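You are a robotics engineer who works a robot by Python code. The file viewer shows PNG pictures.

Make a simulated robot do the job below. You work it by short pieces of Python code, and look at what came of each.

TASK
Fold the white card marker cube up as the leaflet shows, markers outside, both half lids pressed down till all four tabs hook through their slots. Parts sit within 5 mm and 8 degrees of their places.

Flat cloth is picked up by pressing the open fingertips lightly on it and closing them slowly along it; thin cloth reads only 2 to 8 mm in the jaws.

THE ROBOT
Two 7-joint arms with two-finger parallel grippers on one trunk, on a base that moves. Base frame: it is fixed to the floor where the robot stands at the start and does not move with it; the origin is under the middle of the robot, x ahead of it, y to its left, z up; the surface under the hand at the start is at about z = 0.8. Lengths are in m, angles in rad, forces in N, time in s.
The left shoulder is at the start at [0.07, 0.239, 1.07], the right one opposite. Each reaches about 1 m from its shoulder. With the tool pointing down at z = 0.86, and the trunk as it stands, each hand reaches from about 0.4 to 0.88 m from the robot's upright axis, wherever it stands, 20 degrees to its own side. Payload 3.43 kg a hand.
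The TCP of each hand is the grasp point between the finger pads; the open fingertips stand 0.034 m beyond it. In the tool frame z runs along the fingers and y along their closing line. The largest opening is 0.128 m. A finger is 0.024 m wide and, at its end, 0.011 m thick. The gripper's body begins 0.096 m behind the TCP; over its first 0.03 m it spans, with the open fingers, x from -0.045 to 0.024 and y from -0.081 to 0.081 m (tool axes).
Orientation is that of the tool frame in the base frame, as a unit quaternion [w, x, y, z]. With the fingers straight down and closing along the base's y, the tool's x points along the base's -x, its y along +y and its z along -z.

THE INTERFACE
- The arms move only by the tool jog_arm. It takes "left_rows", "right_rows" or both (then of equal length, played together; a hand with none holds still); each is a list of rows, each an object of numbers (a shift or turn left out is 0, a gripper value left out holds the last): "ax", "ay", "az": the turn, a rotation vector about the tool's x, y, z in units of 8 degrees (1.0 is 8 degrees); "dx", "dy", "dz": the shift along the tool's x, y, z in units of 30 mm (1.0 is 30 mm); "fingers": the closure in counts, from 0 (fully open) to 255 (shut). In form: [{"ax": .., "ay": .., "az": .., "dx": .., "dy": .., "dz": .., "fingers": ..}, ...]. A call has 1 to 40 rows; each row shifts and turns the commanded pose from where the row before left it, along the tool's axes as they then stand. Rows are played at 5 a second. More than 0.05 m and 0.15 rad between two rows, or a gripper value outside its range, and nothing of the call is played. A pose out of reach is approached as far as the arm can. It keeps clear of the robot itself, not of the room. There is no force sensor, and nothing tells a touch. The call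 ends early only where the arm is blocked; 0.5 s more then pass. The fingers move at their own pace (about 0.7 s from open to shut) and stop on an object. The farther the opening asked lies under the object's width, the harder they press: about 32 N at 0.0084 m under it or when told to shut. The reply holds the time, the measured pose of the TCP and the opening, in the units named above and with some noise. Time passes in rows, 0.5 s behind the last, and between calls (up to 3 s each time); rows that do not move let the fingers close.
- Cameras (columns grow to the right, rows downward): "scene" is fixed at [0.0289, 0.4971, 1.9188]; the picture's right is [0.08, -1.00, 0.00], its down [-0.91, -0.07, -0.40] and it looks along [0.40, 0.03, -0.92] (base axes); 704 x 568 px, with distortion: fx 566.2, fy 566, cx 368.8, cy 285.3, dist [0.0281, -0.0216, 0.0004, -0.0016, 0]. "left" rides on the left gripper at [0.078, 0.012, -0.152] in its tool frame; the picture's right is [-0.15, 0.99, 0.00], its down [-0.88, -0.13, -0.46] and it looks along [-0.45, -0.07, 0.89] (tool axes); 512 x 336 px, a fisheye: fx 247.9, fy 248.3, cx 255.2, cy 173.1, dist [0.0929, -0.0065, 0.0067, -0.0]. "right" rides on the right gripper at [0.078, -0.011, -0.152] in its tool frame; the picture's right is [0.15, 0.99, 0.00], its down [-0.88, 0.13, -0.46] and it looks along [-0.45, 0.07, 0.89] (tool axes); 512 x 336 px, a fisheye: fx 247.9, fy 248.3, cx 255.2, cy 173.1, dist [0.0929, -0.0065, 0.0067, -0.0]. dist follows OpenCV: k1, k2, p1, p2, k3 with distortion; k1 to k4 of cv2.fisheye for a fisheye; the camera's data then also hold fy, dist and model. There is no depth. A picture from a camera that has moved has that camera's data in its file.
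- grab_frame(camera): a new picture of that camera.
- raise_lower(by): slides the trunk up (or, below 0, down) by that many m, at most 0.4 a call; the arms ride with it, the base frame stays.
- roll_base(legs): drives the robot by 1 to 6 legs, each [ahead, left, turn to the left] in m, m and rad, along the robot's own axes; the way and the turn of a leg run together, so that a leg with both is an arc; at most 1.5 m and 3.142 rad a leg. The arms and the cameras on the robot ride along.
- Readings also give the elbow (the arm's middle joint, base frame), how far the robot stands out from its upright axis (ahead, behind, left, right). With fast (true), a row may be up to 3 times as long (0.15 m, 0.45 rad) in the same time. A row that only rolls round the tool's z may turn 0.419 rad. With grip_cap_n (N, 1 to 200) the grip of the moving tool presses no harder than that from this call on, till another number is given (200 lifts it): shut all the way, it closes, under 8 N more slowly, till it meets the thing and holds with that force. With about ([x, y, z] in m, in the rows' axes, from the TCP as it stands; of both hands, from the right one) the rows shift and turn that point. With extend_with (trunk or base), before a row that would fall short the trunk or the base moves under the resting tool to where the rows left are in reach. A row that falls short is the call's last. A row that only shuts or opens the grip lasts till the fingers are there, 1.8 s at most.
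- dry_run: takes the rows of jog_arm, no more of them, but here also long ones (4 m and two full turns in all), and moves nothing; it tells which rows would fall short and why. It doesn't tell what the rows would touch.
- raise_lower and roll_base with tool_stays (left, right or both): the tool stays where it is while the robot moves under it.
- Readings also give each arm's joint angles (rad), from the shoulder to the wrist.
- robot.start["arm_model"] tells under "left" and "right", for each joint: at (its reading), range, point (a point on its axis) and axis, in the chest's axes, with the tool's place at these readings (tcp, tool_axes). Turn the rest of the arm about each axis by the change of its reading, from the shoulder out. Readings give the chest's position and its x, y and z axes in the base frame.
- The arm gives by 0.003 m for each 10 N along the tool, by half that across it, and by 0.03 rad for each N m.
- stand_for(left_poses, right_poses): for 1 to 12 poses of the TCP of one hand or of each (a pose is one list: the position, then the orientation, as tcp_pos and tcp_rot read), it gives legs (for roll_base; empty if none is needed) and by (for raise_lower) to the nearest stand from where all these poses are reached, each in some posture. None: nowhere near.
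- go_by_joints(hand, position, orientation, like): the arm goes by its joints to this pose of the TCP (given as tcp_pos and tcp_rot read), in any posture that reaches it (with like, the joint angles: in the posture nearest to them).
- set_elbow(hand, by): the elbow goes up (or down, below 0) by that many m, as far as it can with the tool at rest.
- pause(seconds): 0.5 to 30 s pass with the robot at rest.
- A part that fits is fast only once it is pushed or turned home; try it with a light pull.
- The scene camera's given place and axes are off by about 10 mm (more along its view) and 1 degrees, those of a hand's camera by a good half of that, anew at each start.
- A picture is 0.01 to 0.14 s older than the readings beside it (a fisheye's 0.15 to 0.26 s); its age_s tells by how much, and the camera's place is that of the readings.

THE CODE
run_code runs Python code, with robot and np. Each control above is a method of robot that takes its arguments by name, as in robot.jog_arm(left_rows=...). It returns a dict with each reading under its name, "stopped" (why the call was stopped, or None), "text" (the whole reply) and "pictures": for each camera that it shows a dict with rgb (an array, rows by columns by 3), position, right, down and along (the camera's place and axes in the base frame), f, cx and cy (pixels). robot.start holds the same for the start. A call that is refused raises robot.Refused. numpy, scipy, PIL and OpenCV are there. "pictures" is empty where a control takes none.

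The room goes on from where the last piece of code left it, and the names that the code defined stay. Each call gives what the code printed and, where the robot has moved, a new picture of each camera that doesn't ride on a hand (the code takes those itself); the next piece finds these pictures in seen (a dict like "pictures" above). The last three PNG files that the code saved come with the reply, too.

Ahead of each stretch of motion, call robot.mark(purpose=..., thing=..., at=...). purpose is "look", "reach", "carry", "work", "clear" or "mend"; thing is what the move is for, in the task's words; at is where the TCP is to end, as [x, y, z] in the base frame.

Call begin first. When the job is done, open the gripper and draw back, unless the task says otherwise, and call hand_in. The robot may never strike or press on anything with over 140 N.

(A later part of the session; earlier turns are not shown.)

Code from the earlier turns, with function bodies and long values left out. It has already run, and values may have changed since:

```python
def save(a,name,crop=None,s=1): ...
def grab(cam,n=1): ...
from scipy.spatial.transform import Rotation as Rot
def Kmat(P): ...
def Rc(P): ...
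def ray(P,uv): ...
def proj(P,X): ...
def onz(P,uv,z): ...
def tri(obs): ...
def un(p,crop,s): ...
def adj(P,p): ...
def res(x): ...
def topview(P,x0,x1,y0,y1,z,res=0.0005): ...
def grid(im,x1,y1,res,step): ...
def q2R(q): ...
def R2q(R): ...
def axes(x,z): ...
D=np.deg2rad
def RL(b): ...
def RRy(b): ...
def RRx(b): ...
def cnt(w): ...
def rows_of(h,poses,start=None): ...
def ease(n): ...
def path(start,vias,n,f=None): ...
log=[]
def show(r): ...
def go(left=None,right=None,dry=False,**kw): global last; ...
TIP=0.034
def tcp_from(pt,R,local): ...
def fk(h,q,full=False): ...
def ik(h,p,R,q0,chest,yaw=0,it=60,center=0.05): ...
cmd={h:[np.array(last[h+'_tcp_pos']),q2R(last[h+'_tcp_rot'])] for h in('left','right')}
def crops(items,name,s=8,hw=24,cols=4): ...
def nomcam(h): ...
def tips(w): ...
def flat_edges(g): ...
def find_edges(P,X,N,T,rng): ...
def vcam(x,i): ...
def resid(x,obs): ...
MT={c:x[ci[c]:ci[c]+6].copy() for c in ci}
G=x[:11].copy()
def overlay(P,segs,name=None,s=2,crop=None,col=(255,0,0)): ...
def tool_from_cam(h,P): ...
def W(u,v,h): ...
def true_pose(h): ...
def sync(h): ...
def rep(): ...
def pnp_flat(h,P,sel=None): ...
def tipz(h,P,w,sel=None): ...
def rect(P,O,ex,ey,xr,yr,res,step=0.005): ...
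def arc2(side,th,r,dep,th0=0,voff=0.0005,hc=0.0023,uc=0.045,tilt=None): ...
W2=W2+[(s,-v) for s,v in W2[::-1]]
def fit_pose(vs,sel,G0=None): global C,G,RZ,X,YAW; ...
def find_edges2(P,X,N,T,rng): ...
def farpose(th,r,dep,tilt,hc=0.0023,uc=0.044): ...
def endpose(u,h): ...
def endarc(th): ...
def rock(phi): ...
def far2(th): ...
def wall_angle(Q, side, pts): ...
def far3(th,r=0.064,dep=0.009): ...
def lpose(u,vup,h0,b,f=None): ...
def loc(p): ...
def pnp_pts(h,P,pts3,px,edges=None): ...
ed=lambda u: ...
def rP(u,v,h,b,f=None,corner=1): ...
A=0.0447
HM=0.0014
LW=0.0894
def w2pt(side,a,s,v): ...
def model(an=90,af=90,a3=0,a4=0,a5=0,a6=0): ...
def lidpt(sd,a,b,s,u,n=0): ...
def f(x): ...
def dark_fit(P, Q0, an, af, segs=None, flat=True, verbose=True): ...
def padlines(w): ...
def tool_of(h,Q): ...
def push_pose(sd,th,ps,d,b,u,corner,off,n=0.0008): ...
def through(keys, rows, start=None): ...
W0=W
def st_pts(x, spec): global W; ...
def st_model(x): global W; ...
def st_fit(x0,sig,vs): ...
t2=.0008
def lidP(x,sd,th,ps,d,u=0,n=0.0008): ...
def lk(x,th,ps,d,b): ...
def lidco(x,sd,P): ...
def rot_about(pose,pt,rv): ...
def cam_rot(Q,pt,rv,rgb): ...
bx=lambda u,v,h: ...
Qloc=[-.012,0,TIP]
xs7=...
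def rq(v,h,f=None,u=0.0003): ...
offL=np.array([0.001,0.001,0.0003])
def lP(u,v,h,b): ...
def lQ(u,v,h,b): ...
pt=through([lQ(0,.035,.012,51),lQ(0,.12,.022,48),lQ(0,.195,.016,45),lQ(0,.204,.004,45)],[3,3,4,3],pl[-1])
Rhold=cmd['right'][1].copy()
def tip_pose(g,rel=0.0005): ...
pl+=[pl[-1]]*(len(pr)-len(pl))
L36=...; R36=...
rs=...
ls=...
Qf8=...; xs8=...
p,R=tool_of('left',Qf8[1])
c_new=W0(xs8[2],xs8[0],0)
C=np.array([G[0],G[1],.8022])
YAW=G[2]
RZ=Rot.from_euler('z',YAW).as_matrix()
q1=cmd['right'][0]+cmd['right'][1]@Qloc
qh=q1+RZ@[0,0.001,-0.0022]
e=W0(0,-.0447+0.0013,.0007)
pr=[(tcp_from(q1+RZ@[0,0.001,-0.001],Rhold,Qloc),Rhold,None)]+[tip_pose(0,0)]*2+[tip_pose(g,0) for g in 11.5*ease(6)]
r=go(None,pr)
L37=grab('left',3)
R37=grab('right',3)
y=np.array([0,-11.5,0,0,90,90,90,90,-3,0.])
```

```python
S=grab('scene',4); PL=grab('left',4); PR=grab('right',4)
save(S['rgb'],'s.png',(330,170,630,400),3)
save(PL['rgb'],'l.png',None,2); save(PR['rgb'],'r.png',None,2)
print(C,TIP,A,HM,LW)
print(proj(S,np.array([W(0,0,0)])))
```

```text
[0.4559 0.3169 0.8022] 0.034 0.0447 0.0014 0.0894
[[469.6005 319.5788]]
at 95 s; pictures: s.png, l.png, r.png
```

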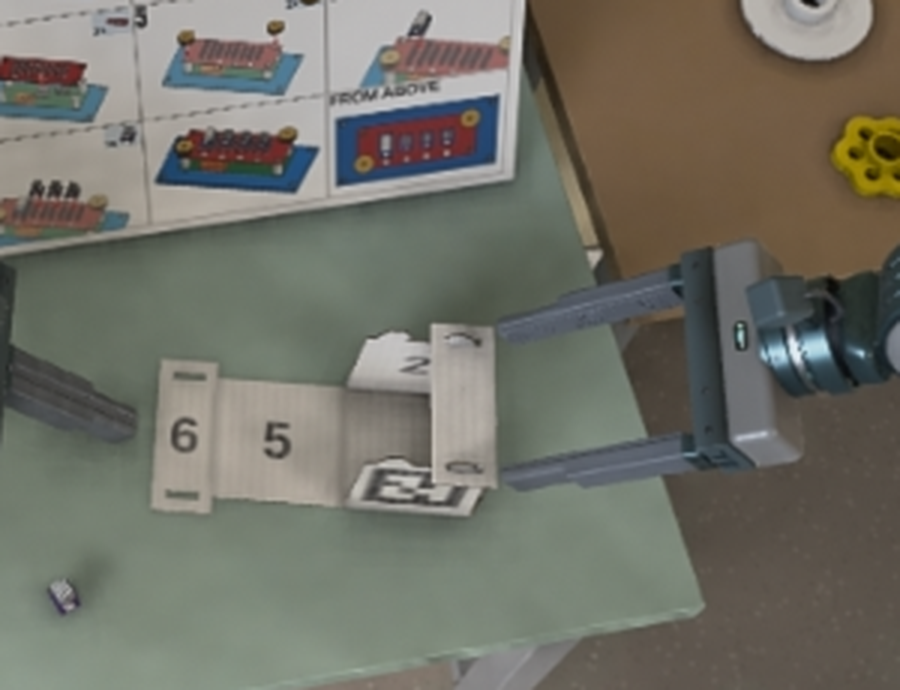

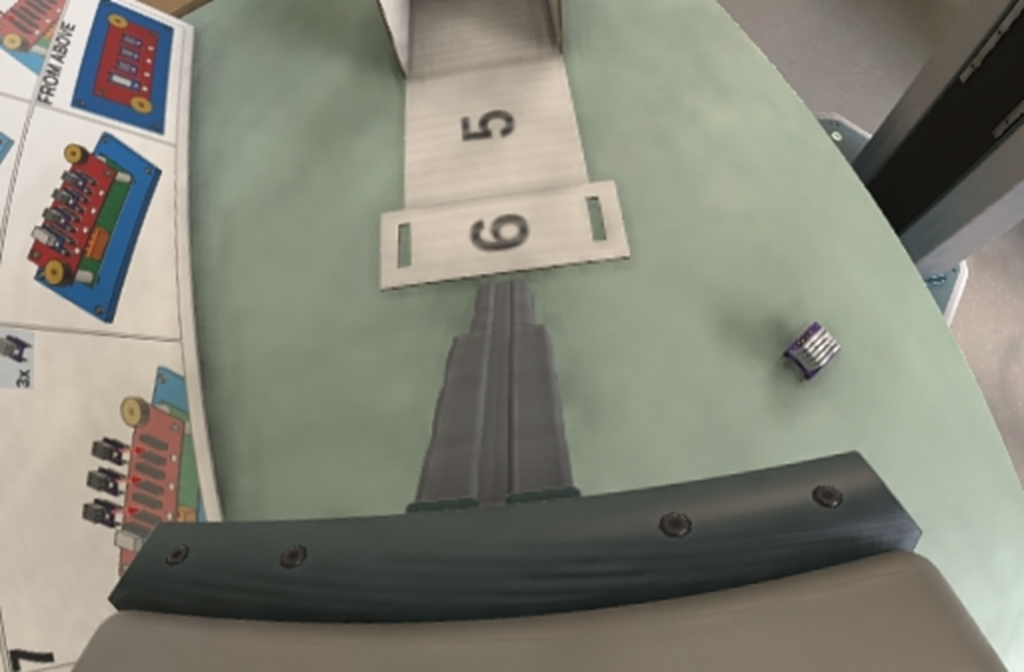

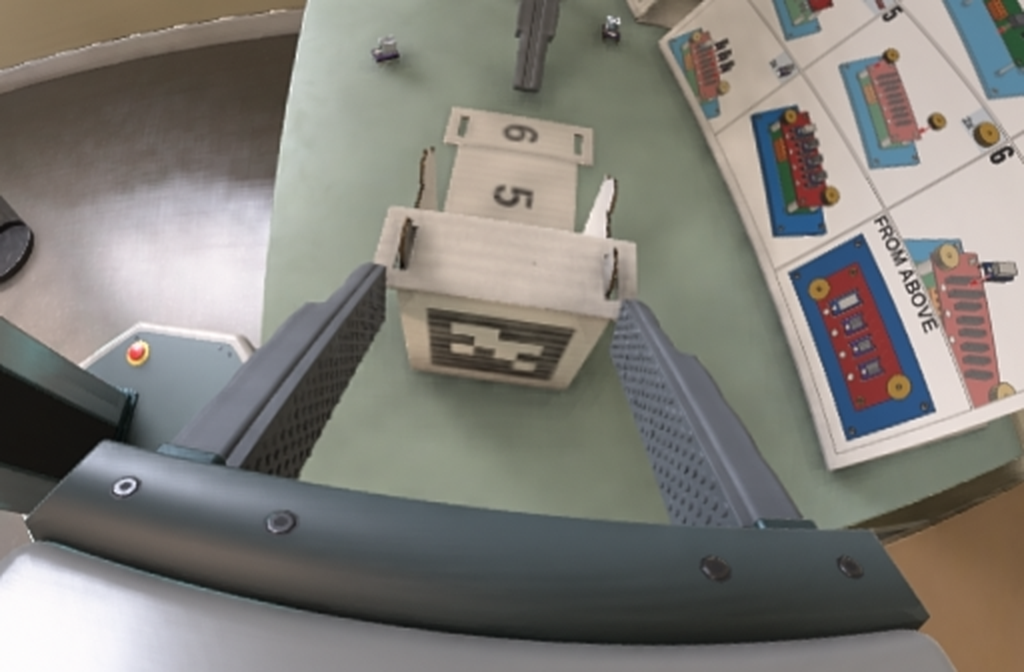

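```python
import linecache
ks=[k for k in linecache.cache if not k.startswith('/')]
print(ks[-60:])
print(log[-1].keys())
for i,r in enumerate(log):
    def q(h):
        p=np.array(r[h+'_tcp_pos']) if h+'_tcp_pos' in r else None
        return p
    try:
        out=[]
        for h in('left','right'):
            p=np.array(r[h+'_tcp_pos']); qq=r[h+'_tcp_rot']; R=Rot.from_quat([qq[1],qq[2],qq[3],qq[0]]).as_matrix()
            Qp=p+R@np.array([-.012,0,TIP])
            out.append('%s Q=%s b=%.0f w=%.4f'%(h[0],np.round(Qp,4),np.degrees(np.arccos(-R[2,2])),r[h+'_width']))
        print(i,round(r.get('time',r.get('t',0)),1),*out)
    except Exception as e: print(i,e)
```

```text
['code8', 'code9', 'code10', 'code11', 'code12', 'code13', 'code14', 'code15', 'code16', 'code17', 'code18', 'code19', 'code20', 'code21', 'code22', 'code23', 'code24', 'code25', 'code26', 'code27', 'code28', 'code29', 'code30', 'code31', 'code32', 'code33', 'code34', 'code35', 'code36', 'code37', 'code38', 'code39', 'code40', 'code41', 'code42', 'code43', 'code44', 'code45', 'code46', 'code47', 'code48', 'code49', 'code50', 'code51', 'code52', 'code53', 'code54', 'code55', 'code56', 'code57', 'code58', 'code59', 'code60', 'code61', 'code62', 'code63', 'code64', 'code65', 'code66', 'code67']
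dict_keys(['stopped', 'text', 'time_s', 'left_tcp_pos', 'left_tcp_rot', 'left_width', 'left_joint angles', 'left_elbow', 'right_tcp_pos', 'right_tcp_rot', 'right_width', 'right_joint angles', 'right_elbow', "right joints allow a turn about the tool's z of", 'trunk travel left (down, up)', 'robot x, y, heading', 'stands out', 'chest position', 'chest axes'])
0 0 l Q=[0.4558 0.3913 0.8531] b=42 w=0.0496 r Q=[0.3525 0.2993 0.8612] b=0 w=0.1098
1 0 l Q=[0.4577 0.3933 0.8012] b=42 w=0.0496 r Q=[0.3556 0.3025 0.7995] b=0 w=0.1003
2 0 l Q=[0.4576 0.3932 0.8012] b=42 w=0.0496 r Q=[0.3555 0.3026 0.7994] b=0 w=0.1001
3 0 l Q=[0.4577 0.3931 0.8012] b=42 w=0.0496 r Q=[0.3541 0.3037 0.8007] b=0 w=0.0806
4 0 l Q=[0.4582 0.3932 0.8012] b=42 w=0.0496 r Q=[0.3712 0.3041 0.8426] b=6 w=0.0720
5 0 l Q=[0.4581 0.3933 0.8012] b=42 w=0.0496 r Q=[0.3517 0.3037 0.7993] b=0 w=0.0798
6 0 l Q=[0.4591 0.3934 0.8018] b=42 w=0.0496 r Q=[0.4214 0.3036 0.8603] b=36 w=0.0797
7 0 l Q=[0.4591 0.3934 0.8018] b=42 w=0.0496 r Q=[0.4207 0.3029 0.8572] b=36 w=0.0899
8 0 l Q=[0.4591 0.3934 0.8018] b=42 w=0.0496 r Q=[0.5903 0.3054 0.8011] b=1 w=0.0977
9 0 l Q=[0.4591 0.3934 0.8018] b=42 w=0.0496 r Q=[0.5902 0.3059 0.8011] b=1 w=0.0804
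10 0 l Q=[0.4592 0.3933 0.8018] b=42 w=0.0496 r Q=[0.581  0.3042 0.8373] b=26 w=0.0722
11 0 l Q=[0.4592 0.3933 0.8018] b=42 w=0.0496 r Q=[0.633  0.3054 0.7996] b=1 w=0.0353
12 0 l Q=[0.459  0.3932 0.8018] b=42 w=0.0498 r Q=[0.5935 0.3063 0.8693] b=1 w=0.0353
13 0 l Q=[0.459  0.3933 0.8018] b=42 w=0.0498 r Q=[0.5886 0.3052 0.8005] b=0 w=0.0807
14 0 l Q=[0.4597 0.393  0.8019] b=42 w=0.0497 r Q=[0.589  0.3061 0.799 ] b=20 w=0.0799
15 0 l Q=[0.4593 0.3935 0.802 ] b=42 w=0.0495 r Q=[0.4955 0.3049 0.8753] b=37 w=0.0750
16 0 l Q=[0.4593 0.3936 0.802 ] b=42 w=0.0495 r Q=[0.5803 0.3028 0.8274] b=6 w=0.0800
17 0 l Q=[0.4596 0.3934 0.802 ] b=42 w=0.0495 r Q=[0.4972 0.3032 0.868 ] b=43 w=0.0800
18 0 l Q=[0.445  0.371  0.8025] b=52 w=0.1281 r Q=[0.4972 0.3029 0.868 ] b=43 w=0.0800
19 0 l Q=[0.4567 0.3209 0.8004] b=52 w=0.0961 r Q=[0.4975 0.303  0.8674] b=42 w=0.0800
20 0 l Q=[0.4577 0.3231 0.8009] b=52 w=0.0909 r Q=[0.4972 0.3029 0.8676] b=42 w=0.0800
21 0 l Q=[0.4574 0.3211 0.7997] b=52 w=0.0912 r Q=[0.4809 0.1047 0.7742] b=55 w=0.0278
22 0 l Q=[0.4573 0.3211 0.7997] b=52 w=0.0916 r Q=[0.4821 0.1043 0.774 ] b=55 w=0.0000
23 0 l Q=[0.4573 0.321  0.7996] b=52 w=0.0917 r Q=[0.4623 0.1895 0.88  ] b=52 w=0.0000
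24 0 l Q=[0.4572 0.3206 0.8012] b=52 w=0.0916 r Q=[0.4549 0.2737 0.9038] b=48 w=0.0000
25 0 l Q=[0.4568 0.3219 0.7998] b=52 w=0.0915 r Q=[0.4558 0.2728 0.9092] b=13 w=0.0000
26 0 l Q=[0.4571 0.3223 0.7998] b=52 w=0.0936 r Q=[0.4564 0.272  0.9102] b=12 w=0.0000
27 0 l Q=[0.4575 0.3226 0.8011] b=52 w=0.0905 r Q=[0.4564 0.2716 0.9105] b=12 w=0.0000
28 0 l Q=[0.4579 0.3231 0.8009] b=52 w=0.0925 r Q=[0.4567 0.2705 0.9104] b=12 w=0.0000
29 0 l Q=[0.4579 0.3231 0.8009] b=52 w=0.0925 r Q=[0.4564 0.2788 0.9055] b=9 w=0.0000
30 0 l Q=[0.4579 0.3231 0.8009] b=52 w=0.0927 r Q=[0.4563 0.2817 0.8925] b=1 w=0.0000
31 0 l Q=[0.4578 0.3231 0.8009] b=52 w=0.0927 r Q=[0.4568 0.2779 0.8929] b=1 w=0.0000
32 0 l Q=[0.4578 0.3229 0.801 ] b=52 w=0.0927 r Q=[0.4568 0.2728 0.8924] b=1 w=0.0000
33 0 l Q=[0.4578 0.3229 0.8009] b=52 w=0.0928 r Q=[0.4572 0.2879 0.9071] b=50 w=0.1000
34 0 l Q=[0.4577 0.3221 0.8009] b=52 w=0.0928 r Q=[0.4564 0.2879 0.8958] b=51 w=0.0913
35 0 l Q=[0.4578 0.3223 0.8009] b=52 w=0.0927 r Q=[0.4576 0.296  0.8916] b=51 w=0.0912
36 0 l Q=[0.4588 0.5225 0.8031] b=45 w=0.0000 r Q=[0.4559 0.2755 0.8928] b=50 w=0.0913
37 0 l Q=[0.4589 0.5226 0.8029] b=45 w=0.0000 r Q=[0.4556 0.2573 0.8881] b=50 w=0.0913
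at 95 s; pictures: none, as the robot has not moved
```

```python
PR=grab('right',16); Qr=adj(PR,MT['right'])
x0=np.array([0,0,0,0,89.75,90.37,90.27,88.5,0,0.])
save(PR['rgb'],'a.png',(175,65,335,165),8)
overlay(Qr,st_model(x0),'b.png',8,(175,65,335,165))
```

```text
at 95 s; pictures: a.png, b.png
```

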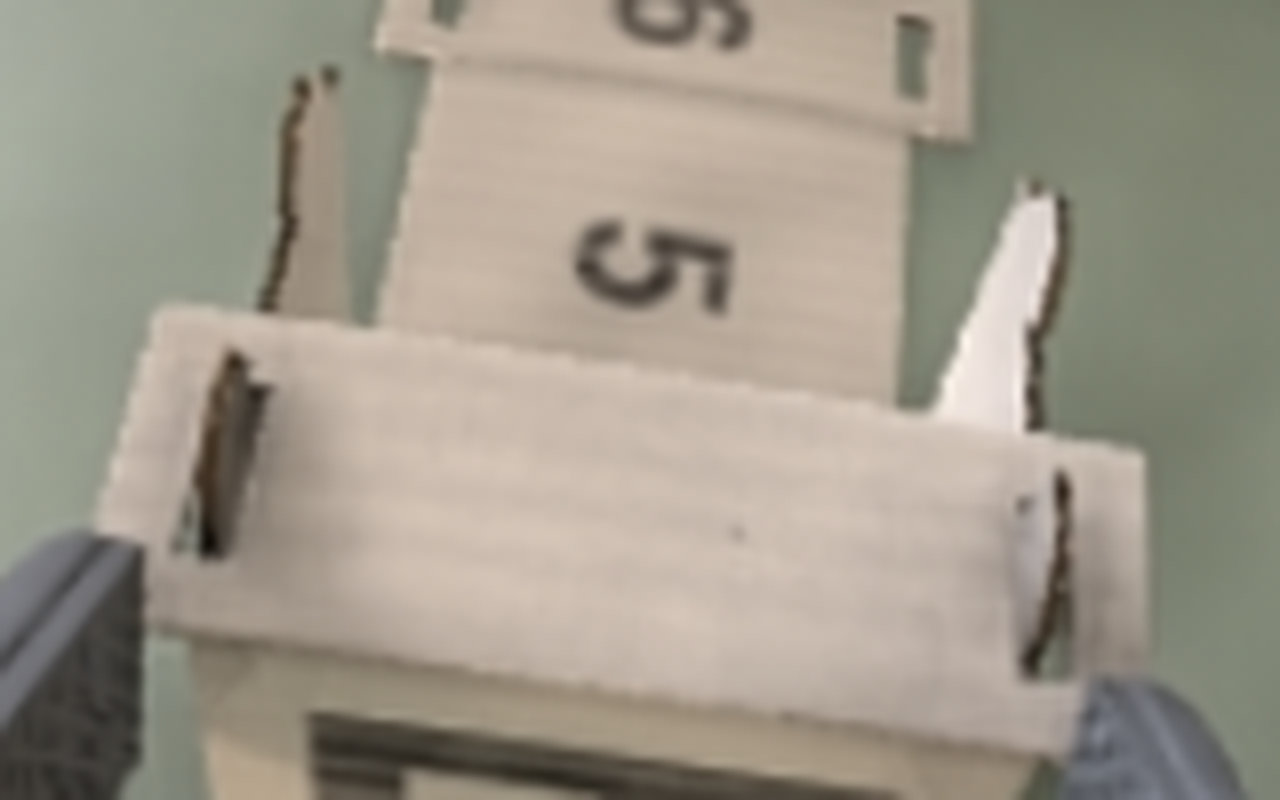

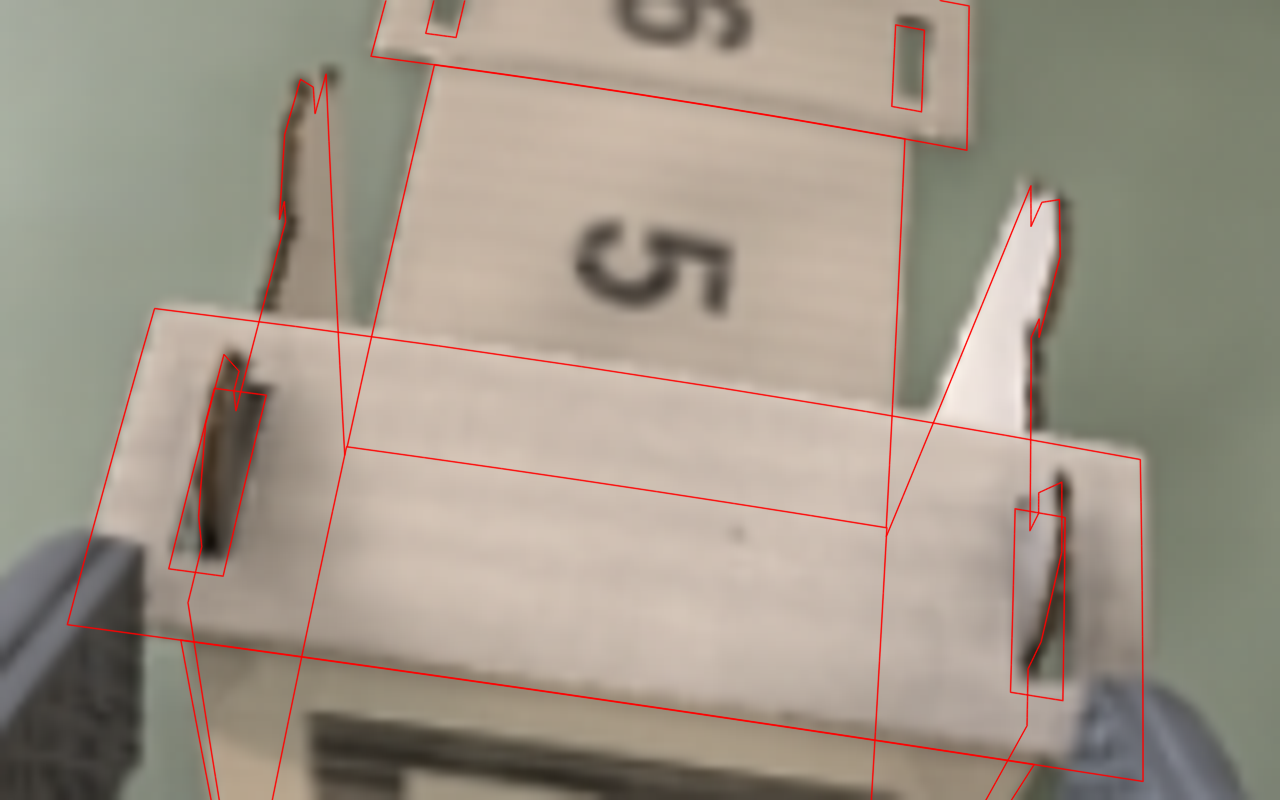

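```python
print(np.array(W2)*1e3)
Rh=cmd['right'][1].copy(); print(loc(cmd['right'][0]+Rh@Qloc))
WO=cnt(0.126)
tgt=rq(-.021,.0785)
pr=[(cmd['right'][0],Rh,WO)]+[(p,R,WO) for p,R,_ in path(cmd['right'],[tgt[:2]],6)]
piv=W0(0,-.0455,.0007)
def tilt(g,lift,base=tgt):
    p,R,_=rot_about(base,piv,RZ[:,0]*D(g)); return p+[0,0,lift],R,None
pt=[tilt(13*t,0.006*min(1,2.0*t)) for t in ease(7)]
r=go(None,pr+pt,dry=True)
if 'short' not in r['text']:
    robot.mark(purpose='reach',thing='marker cube: take the box by the two ends of lid 4',at=[float(v) for v in tgt[0]])
    r=go(None,pr,grip_cap_n=200)
    R38=grab('right',4)
    overlay(adj(R38,MT['right']),st_model(x0),'a.png',5,(140,50,380,230))
```

```text
[[  0.  -43. ]
 [ 88.  -39. ]
 [ 88.  -32. ]
 [ 93.  -31.5]
 [100.5 -25. ]
 [100.5 -16. ]
 [ 91.5 -11.2]
 [ 91.5 -14. ]
 [ 88.  -14. ]
 [ 88.   14. ]
 [ 91.5  14. ]
 [ 91.5  11.2]
 [100.5  16. ]
 [100.5  25. ]
 [ 93.   31.5]
 [ 88.   32. ]
 [ 88.   39. ]
 [  0.   43. ]]
[ 0.0005 -0.0579  0.0898]
every row is in reach
left [0.4591 0.5381 0.8355] err mm [ 0.4 -0.  -0.7] rot err deg [0.1  0.14 0.4 ] w 0.0 j [1.592, 1.185, -1.784, 1.731, 2.313, -1.054, 1.833] elb [0.16, 0.848, 1.072]
right [0.4571 0.2775 0.9091] err mm [ 1.5 -0.1 -0.4] rot err deg [ 0.19 -0.34  0.35] w 0.1264 j [1.576, 0.583, -1.611, 1.927, -1.323, 0.686, -0.344] elb [0.3395, -0.2253, 1.0734]
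t 97.3 stopped None chest [-0.099, 0.2254, 1.0737]
at 97 s; pictures: scene, a.png
```

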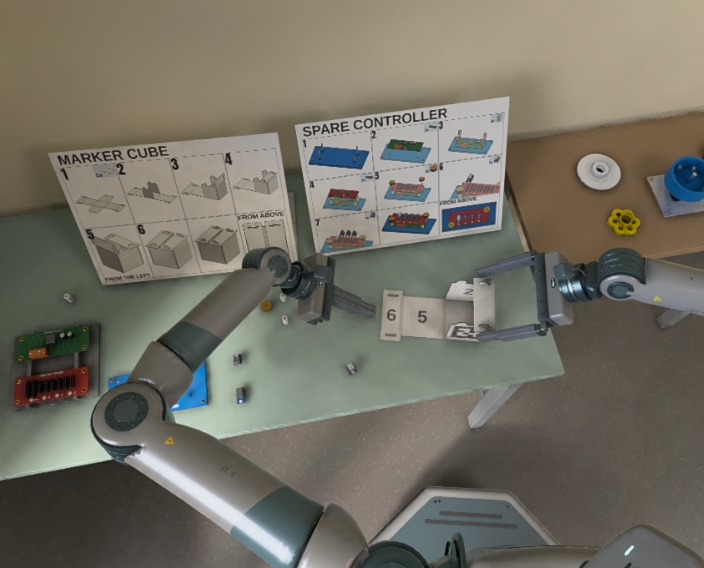

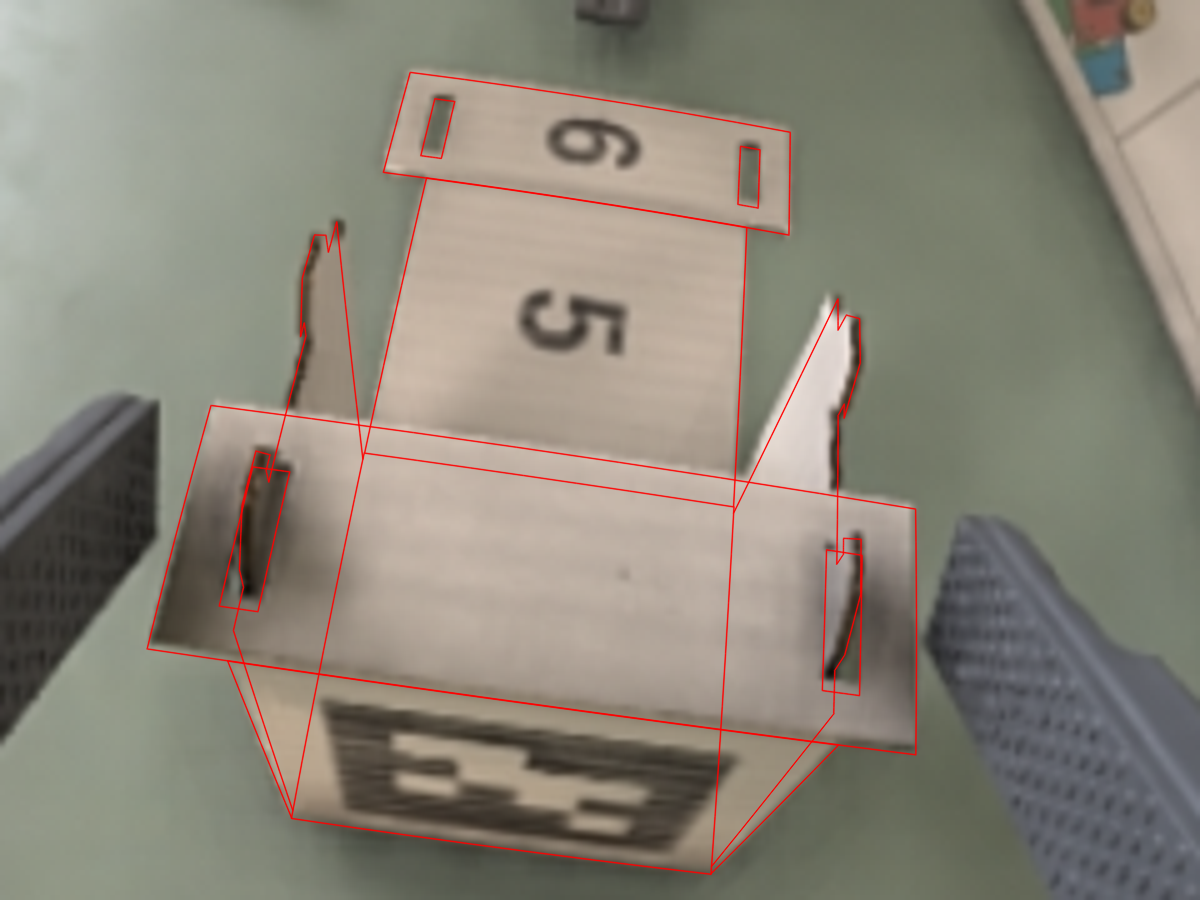

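```python
robot.mark(purpose='reach',thing='marker cube: take the box by the two ends of lid 4',at=[float(v) for v in tgt[0]])
r=go(None,[(tgt[0],Rh,cnt(0.104))],grip_cap_n=10)
if 0.108<r['right_width']<0.1165:
    robot.mark(purpose='work',thing='marker cube: tilt the box so that wall 5 and lid 6 leave the table',at=[float(v) for v in pt[-1][0]])
    r=go(None,pt)
def mk(dv=0,gam=0,du=0,yaw=0,dh=0):
    Rg_=Rot.from_euler('x',-D(gam)).as_matrix(); Ry=Rot.from_euler('z',D(yaw)).as_matrix(); e=np.array([0,A if gam>0 else -A,HM])
    return lambda u,v,h: W0(*(Ry@(Rg_@(np.array([u,v,h],float)-e)+e)+[du,dv,dh+DH]))
DH=0.006
y=np.array([0,-13,0,0,90.3,90.6,90.27,88.5,-5,0.])
R39=grab('right',4); L39=grab('left',4)
overlay(adj(R39,MT['right']),st_model(y),'a.png',5,(140,30,380,230)); overlay(adj(L39,MT['left']),st_model(y),'b.png',4,(110,0,400,220))
```

```text
left [0.4592 0.538  0.8354] err mm [ 0.5 -0.1 -0.8] rot err deg [0.1  0.14 0.4 ] w 0.0 j [1.592, 1.185, -1.784, 1.731, 2.313, -1.054, 1.831] elb [0.162, 0.8487, 1.0714]
right [0.4557 0.2783 0.9073] err mm [ 0.1  0.7 -2.2] rot err deg [-0.06 -0.44  0.39] w 0.1129 j [1.576, 0.585, -1.613, 1.929, -1.326, 0.686, -0.34] elb [0.3418, -0.2271, 1.0762]
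t 98.5 stopped None chest [-0.099, 0.2254, 1.0737]
left [0.4591 0.5381 0.8354] err mm [ 0.4 -0.  -0.8] rot err deg [0.03 0.07 0.44] w 0.0 j [1.592, 1.185, -1.784, 1.731, 2.314, -1.054, 1.831] elb [0.1575, 0.8515, 1.0711]
right [0.4556 0.2532 0.9137] err mm [ 0.5  0.3 -0.4] rot err deg [ 0.21 -0.41  0.09] w 0.113 j [1.391, 0.702, -1.473, 1.955, -1.185, 0.581, -0.593] elb [0.3079, -0.267, 1.0149]
t 100.4 stopped None chest [-0.0991, 0.2252, 1.0737]
at 100 s; pictures: scene, a.png, b.png
```

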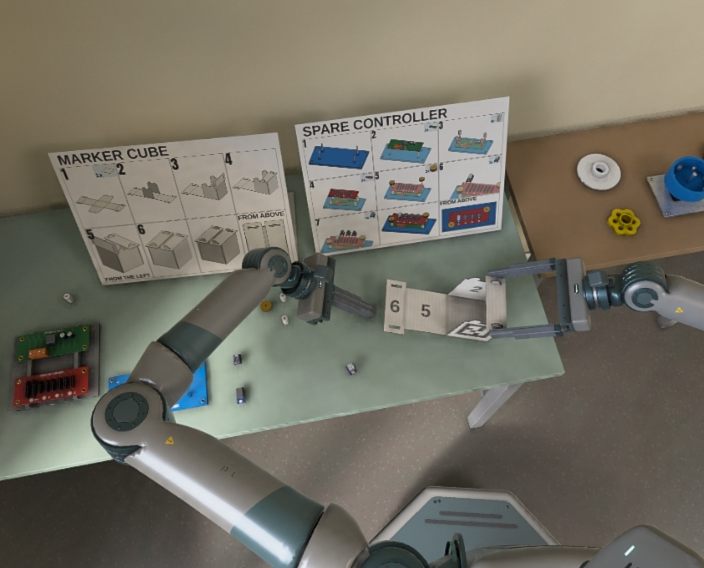

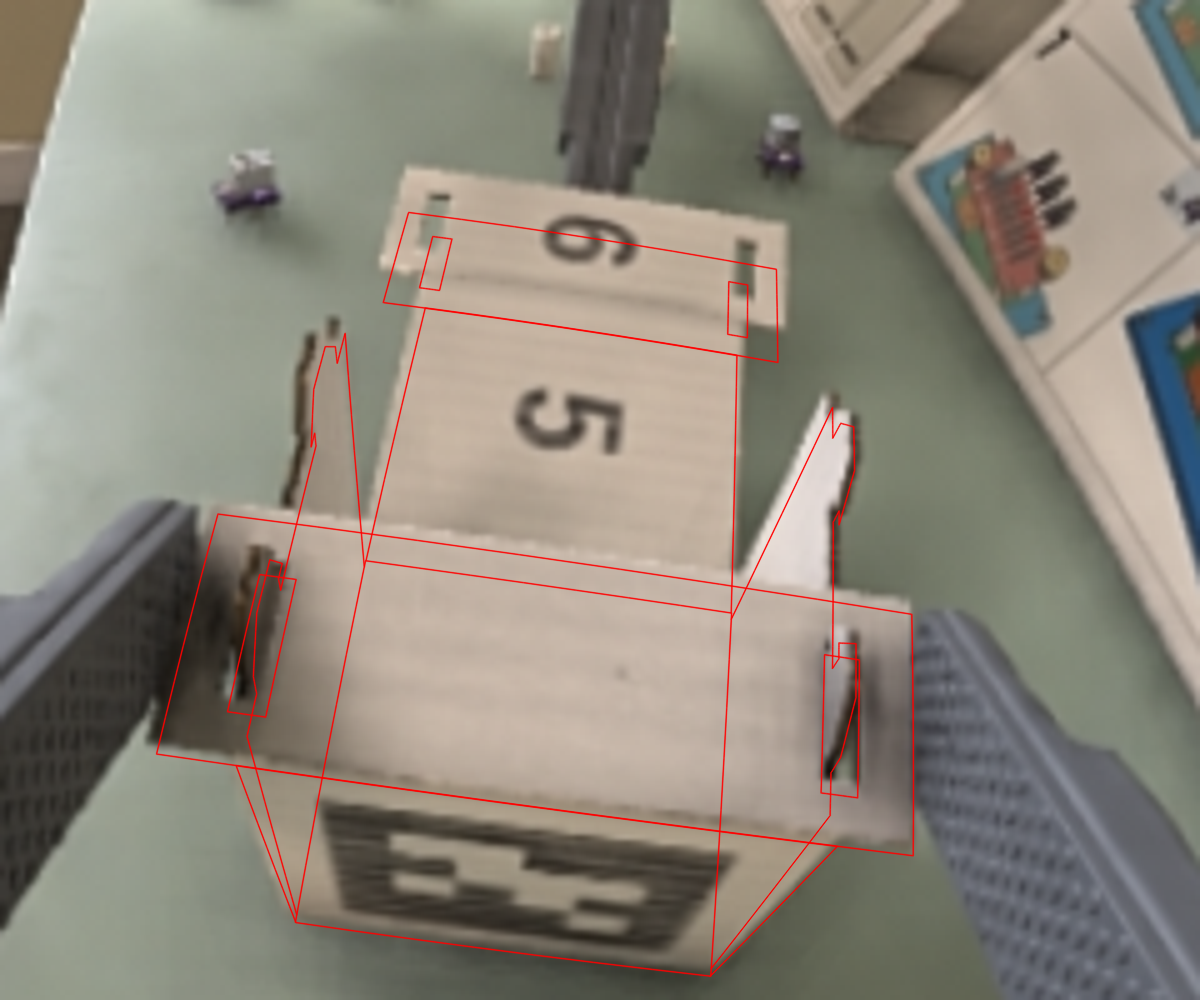

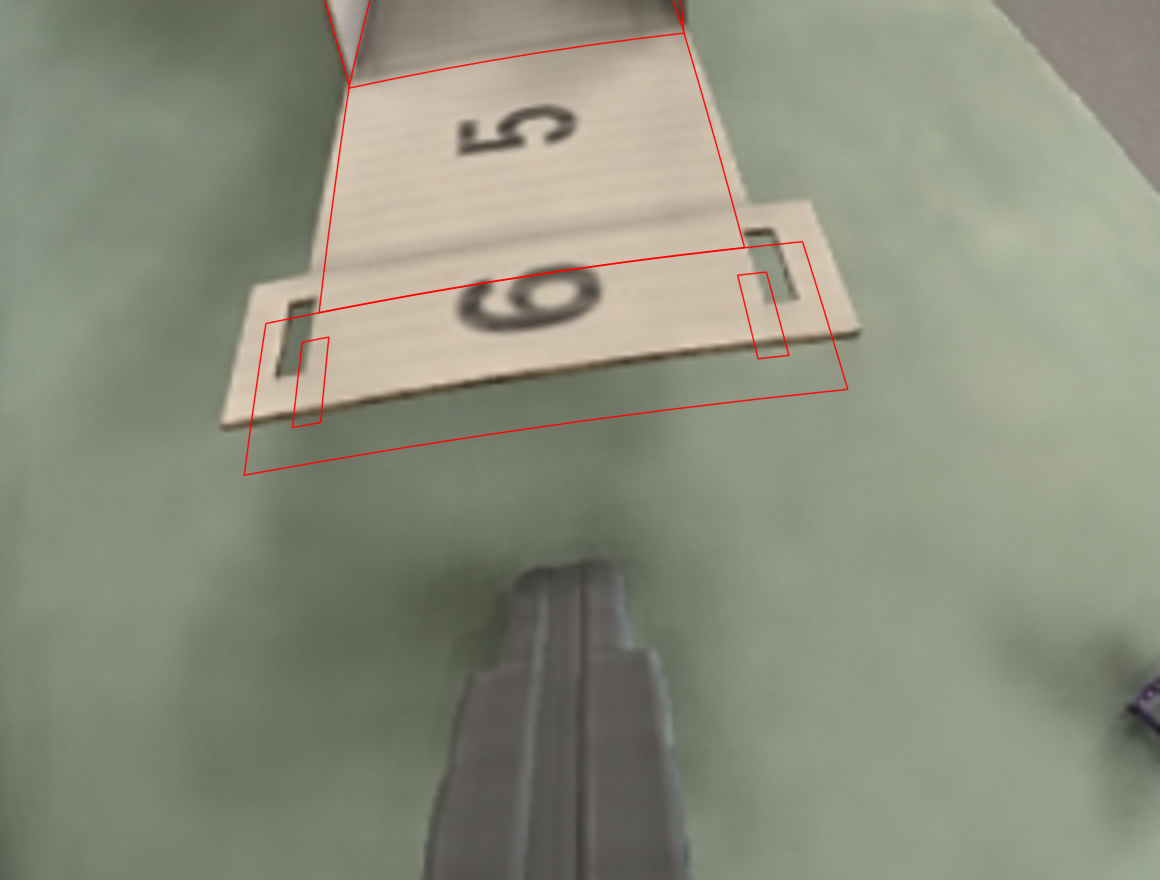

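```python
R39=grab('right',16); L39=grab('left',8)
save(R39['rgb'],'a.png',(165,85,335,205),8)
save(np.vstack([np.hstack([P['rgb'][a:a+50,178:208],P['rgb'][b:b+50,292:322]]) for P,a,b in((R38,130,146),(R39,130,146))]),'b.png',s=12)
```

```text
at 100 s; pictures: a.png, b.png
```

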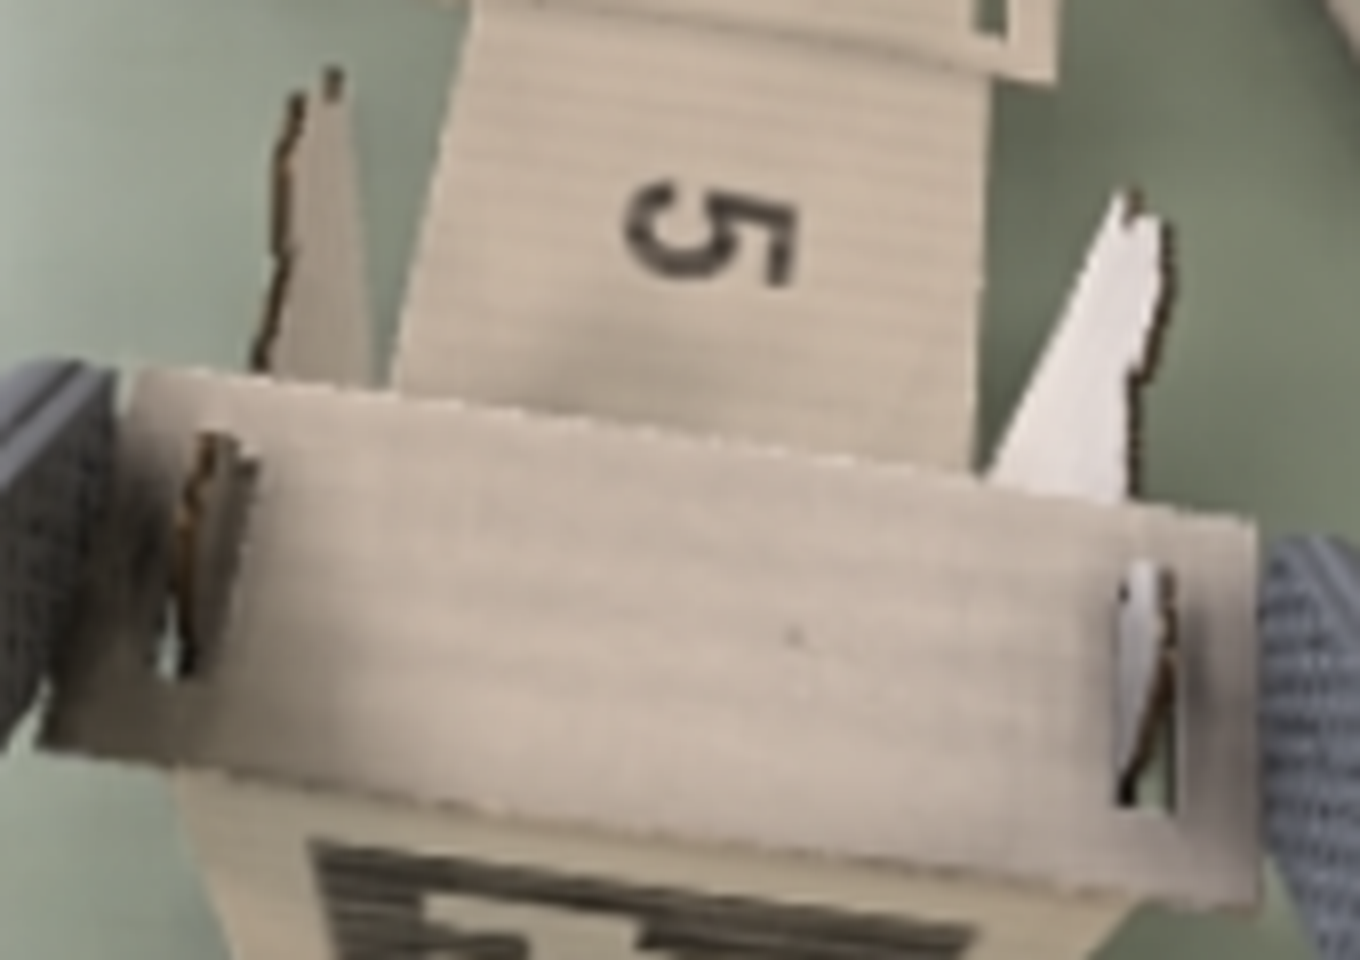

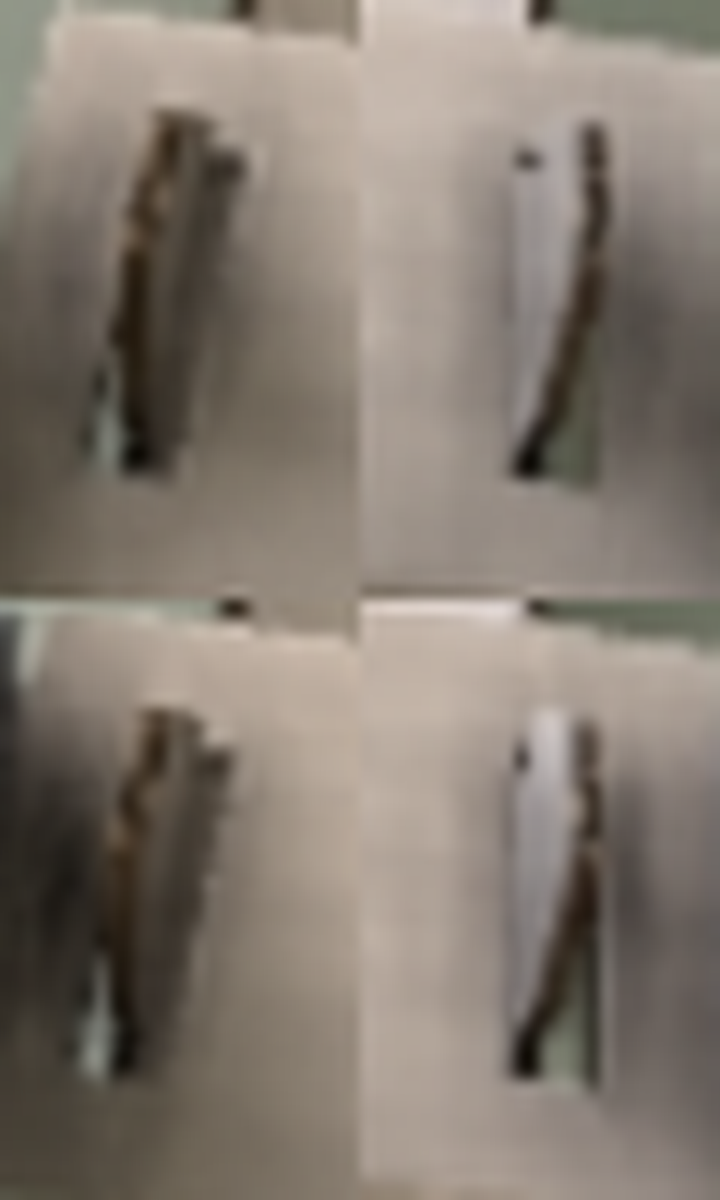

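```python
DH=0.0
def lk6(th,ps,d,b,n=0.0018,x=None):
    R=RZ@RL(b); P=lidpt(1,th,ps,d,0,n) if x is None else lidP(x,1,th,ps,d,0,n)
    return tcp_from(P-offL,R,[.012,0,TIP]),R
keys=[lP(0,.166,.0245,48),lP(0,.147,.036,52),lk6(40,6,.019,55),lk6(60,10,.020,54),lk6(80,15,.023,52),lk6(91,20,.028,48),lk6(92.8,35,.030,38)]
pl=through(keys,[3,3,4,4,4,3,4],cmd['left'])
tt=np.r_[[1,1],1-ease(8)]
pr=[tilt(13*t,0.0004+0.0056*min(1,2.0*t)) for t in tt]; pr+=[pr[-1]]*(len(pl)-len(pr))
for i,((p,R,_),t) in enumerate(zip(pl,np.r_[tt,np.zeros(30)])):
    P=loc(p+offL+R@[.012,0,TIP]); Q=loc(p+offL+R@Qloc); g=D(13*t)
    print(i,np.round(P*1e3,1),np.round(Q*1e3,1),'edge if stiff',np.round([(-.0455+.2208*np.cos(g))*1e3,(.2208*np.sin(g)+.0056*min(1,2*t))*1e3],1))
r=go(pl,pr,dry=True)
```

```text
0 [ -0.3 181.2  21.8] [ -0.3 197.9   4.5] edge if stiff [169.6  55.3]
1 [ -0.1 173.3  23. ] [ -0.1 189.7   5.5] edge if stiff [169.6  55.3]
2 [  0.  166.   24.5] [ -0.  182.1   6.7] edge if stiff [170.4  51.8]
3 [  0.1 159.2  27.1] [  0.1 174.8   8.9] edge if stiff [171.6  46. ]
4 [  0.  152.8  31.1] [  0.  168.   12.6] edge if stiff [172.8  38.7]
5 [  0. 147.  36.] [ -0.  161.8  17.1] edge if stiff [173.9  30.6]
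6 [ -0.  142.   42.8] [ -0.  156.5  23.7] edge if stiff [174.7  20.6]
7 [ -0.  137.6  52.1] [ -0.  151.8  32.8] edge if stiff [175.1  11.6]
8 [ -0.  133.   62.3] [ -0.  147.   42.8] edge if stiff [175.3   4.4]
9 [ -0.  127.7  71.3] [ -0.  141.4  51.6] edge if stiff [175.3   0. ]
10 [  0.  121.4  78.4] [  0.  135.2  58.8] edge if stiff [175.3   0. ]
11 [ -0.  114.1  85.3] [ -0.  128.1  65.7] edge if stiff [175.3   0. ]
12 [  0.  106.2  91.5] [  0.  120.2  72.1] edge if stiff [175.3   0. ]
13 [ 0.  97.9 97. ] [  0.  112.   77.6] edge if stiff [175.3   0. ]
14 [  0.   89.  101.6] [  0.  103.3  82.3] edge if stiff [175.3   0. ]
15 [  0.   79.3 105.8] [ 0.  93.8 86.6] edge if stiff [175.3   0. ]
16 [  0.   69.4 109.4] [ 0.  84.1 90.4] edge if stiff [175.3   0. ]
17 [  0.   60.  112.5] [-0.  74.8 93.6] edge if stiff [175.3   0. ]
18 [  0.   50.6 114.7] [-0.  65.8 96.1] edge if stiff [175.3   0. ]
19 [ -0.   41.5 116.5] [-0.  57.2 98.3] edge if stiff [175.3   0. ]
20 [ -0.   34.8 117.6] [-0.  50.8 99.7] edge if stiff [175.3   0. ]
21 [ -0.   30.4 117.4] [ -0.   47.2 100.3] edge if stiff [175.3   0. ]
22 [  0.   26.7 117.1] [  0.   44.2 100.8] edge if stiff [175.3   0. ]
23 [  0.   24.2 116.5] [  0.   42.4 101. ] edge if stiff [175.3   0. ]
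24 [ -0.   23.4 115.5] [ -0.   42.3 100.7] edge if stiff [175.3   0. ]
every row is in reach
at 100 s; pictures: scene
```

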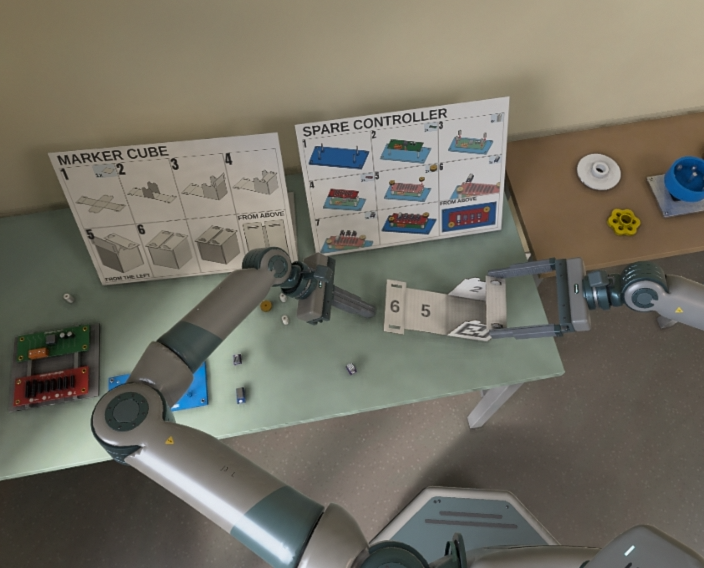

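```python
keys=[lP(0,.166,.0235,50),lP(0,.147,.0285,55),lk6(40,6,.019,55),lk6(60,10,.020,54),lk6(80,15,.023,52),lk6(91,20,.028,48),lk6(92.6,34,.030,38)]
pl=through(keys,[3,3,6,4,4,3,4],cmd['left'])
tt=np.r_[[1,1,1,1],1-ease(8)]
pr=[tilt(13*t,0.0004+0.0056*min(1,2.0*t)) for t in tt]; pr+=[pr[-1]]*(len(pl)-len(pr))
for i,((p,R,_),t) in enumerate(zip(pl[:13],np.r_[tt,np.zeros(30)])):
    P=loc(p+offL+R@[.012,0,TIP]); Q=loc(p+offL+R@Qloc); g=D(13*t)
    print(i,np.round(P*1e3,1),np.round(Q*1e3,1),'edge if stiff',np.round([(-.0455+.2208*np.cos(g))*1e3,(.2208*np.sin(g)+.0056*min(1,2*t))*1e3],1))
r=go(pl,pr,dry=True)
if 'short' not in r['text']:
    robot.mark(purpose='work',thing='marker cube: fold wall 5 up and start lid 6 (right hand holds the box)',at=[float(v) for v in pl[-1][0]])
    r=go(pl,pr); rep()
    y=np.array([0,0,0,0,90.3,90.6,90.27,88.5,92.6,34.])
    R40=grab('right',10); L40=grab('left',6)
    overlay(adj(R40,MT['right']),st_model(y),'a.png',6,(150,50,360,220)); overlay(adj(L40,MT['left']),st_model(y),'b.png',5,(130,20,380,220)); save(R40['rgb'],'c.png',(160,55,340,205),7)
```

```text
0 [ -0.3 181.3  21.7] [ -0.3 197.7   4.2] edge if stiff [169.6  55.3]
1 [ -0.1 173.3  22.5] [ -0.1 189.3   4.6] edge if stiff [169.6  55.3]
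2 [  0.  166.   23.5] [ -0.  181.4   5.1] edge if stiff [169.6  55.3]
3 [  0.1 159.   24.8] [  0.1 173.9   5.9] edge if stiff [169.6  55.3]
4 [  0.  152.4  26.5] [  0.  166.7   7.2] edge if stiff [170.4  51.8]
5 [  0.  147.   28.5] [ -0.  160.8   8.8] edge if stiff [171.6  46. ]
6 [  0.  143.2  31.5] [  0.  157.   11.8] edge if stiff [172.8  38.7]
7 [ -0.  140.2  37.6] [ -0.  154.   17.9] edge if stiff [173.9  30.6]
8 [  0.  137.6  45.6] [ -0.  151.3  26. ] edge if stiff [174.7  20.6]
9 [ -0.  134.9  54.6] [ -0.  148.6  35. ] edge if stiff [175.1  11.6]
10 [  0.  131.7  63.5] [ -0.  145.5  43.9] edge if stiff [175.3   4.4]
11 [ -0.  127.7  71.3] [ -0.  141.4  51.6] edge if stiff [175.3   0. ]
12 [  0.  122.   78.1] [  0.  135.9  58.5] edge if stiff [175.3   0. ]
every row is in reach
left [0.457  0.3712 0.9347] err mm [ 1.   0.7 -0.3] rot err deg [0.28 0.06 0.09] w 0.0 j [1.887, 0.901, -1.866, 1.937, 2.169, -0.935, 2.389] elb [0.2495, 0.7802, 1.1553]
right [0.4562 0.2772 0.908 ] err mm [ 0.6 -0.4 -1.9] rot err deg [ 0.19 -0.63  0.22] w 0.113 j [1.581, 0.588, -1.618, 1.932, -1.325, 0.677, -0.342] elb [0.3413, -0.2262, 1.0749]
t 106.3 stopped None chest [-0.0977, 0.2243, 1.0741]
left cam-derived [0.4563 0.3714 0.9354] err mm [0.28 0.95 0.4 ] rot [ 0.2   0.09 -0.11] tips z [0.9159 0.9012 0.9159 0.9012]
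right cam-derived [0.4554 0.2762 0.9093] err mm [-0.19 -1.38 -0.62] rot [ 0.54 -0.61  0.36] tips z [0.8967 0.8782 0.8972 0.8787]
at 106 s; pictures: scene, a.png, b.png, c.png
```

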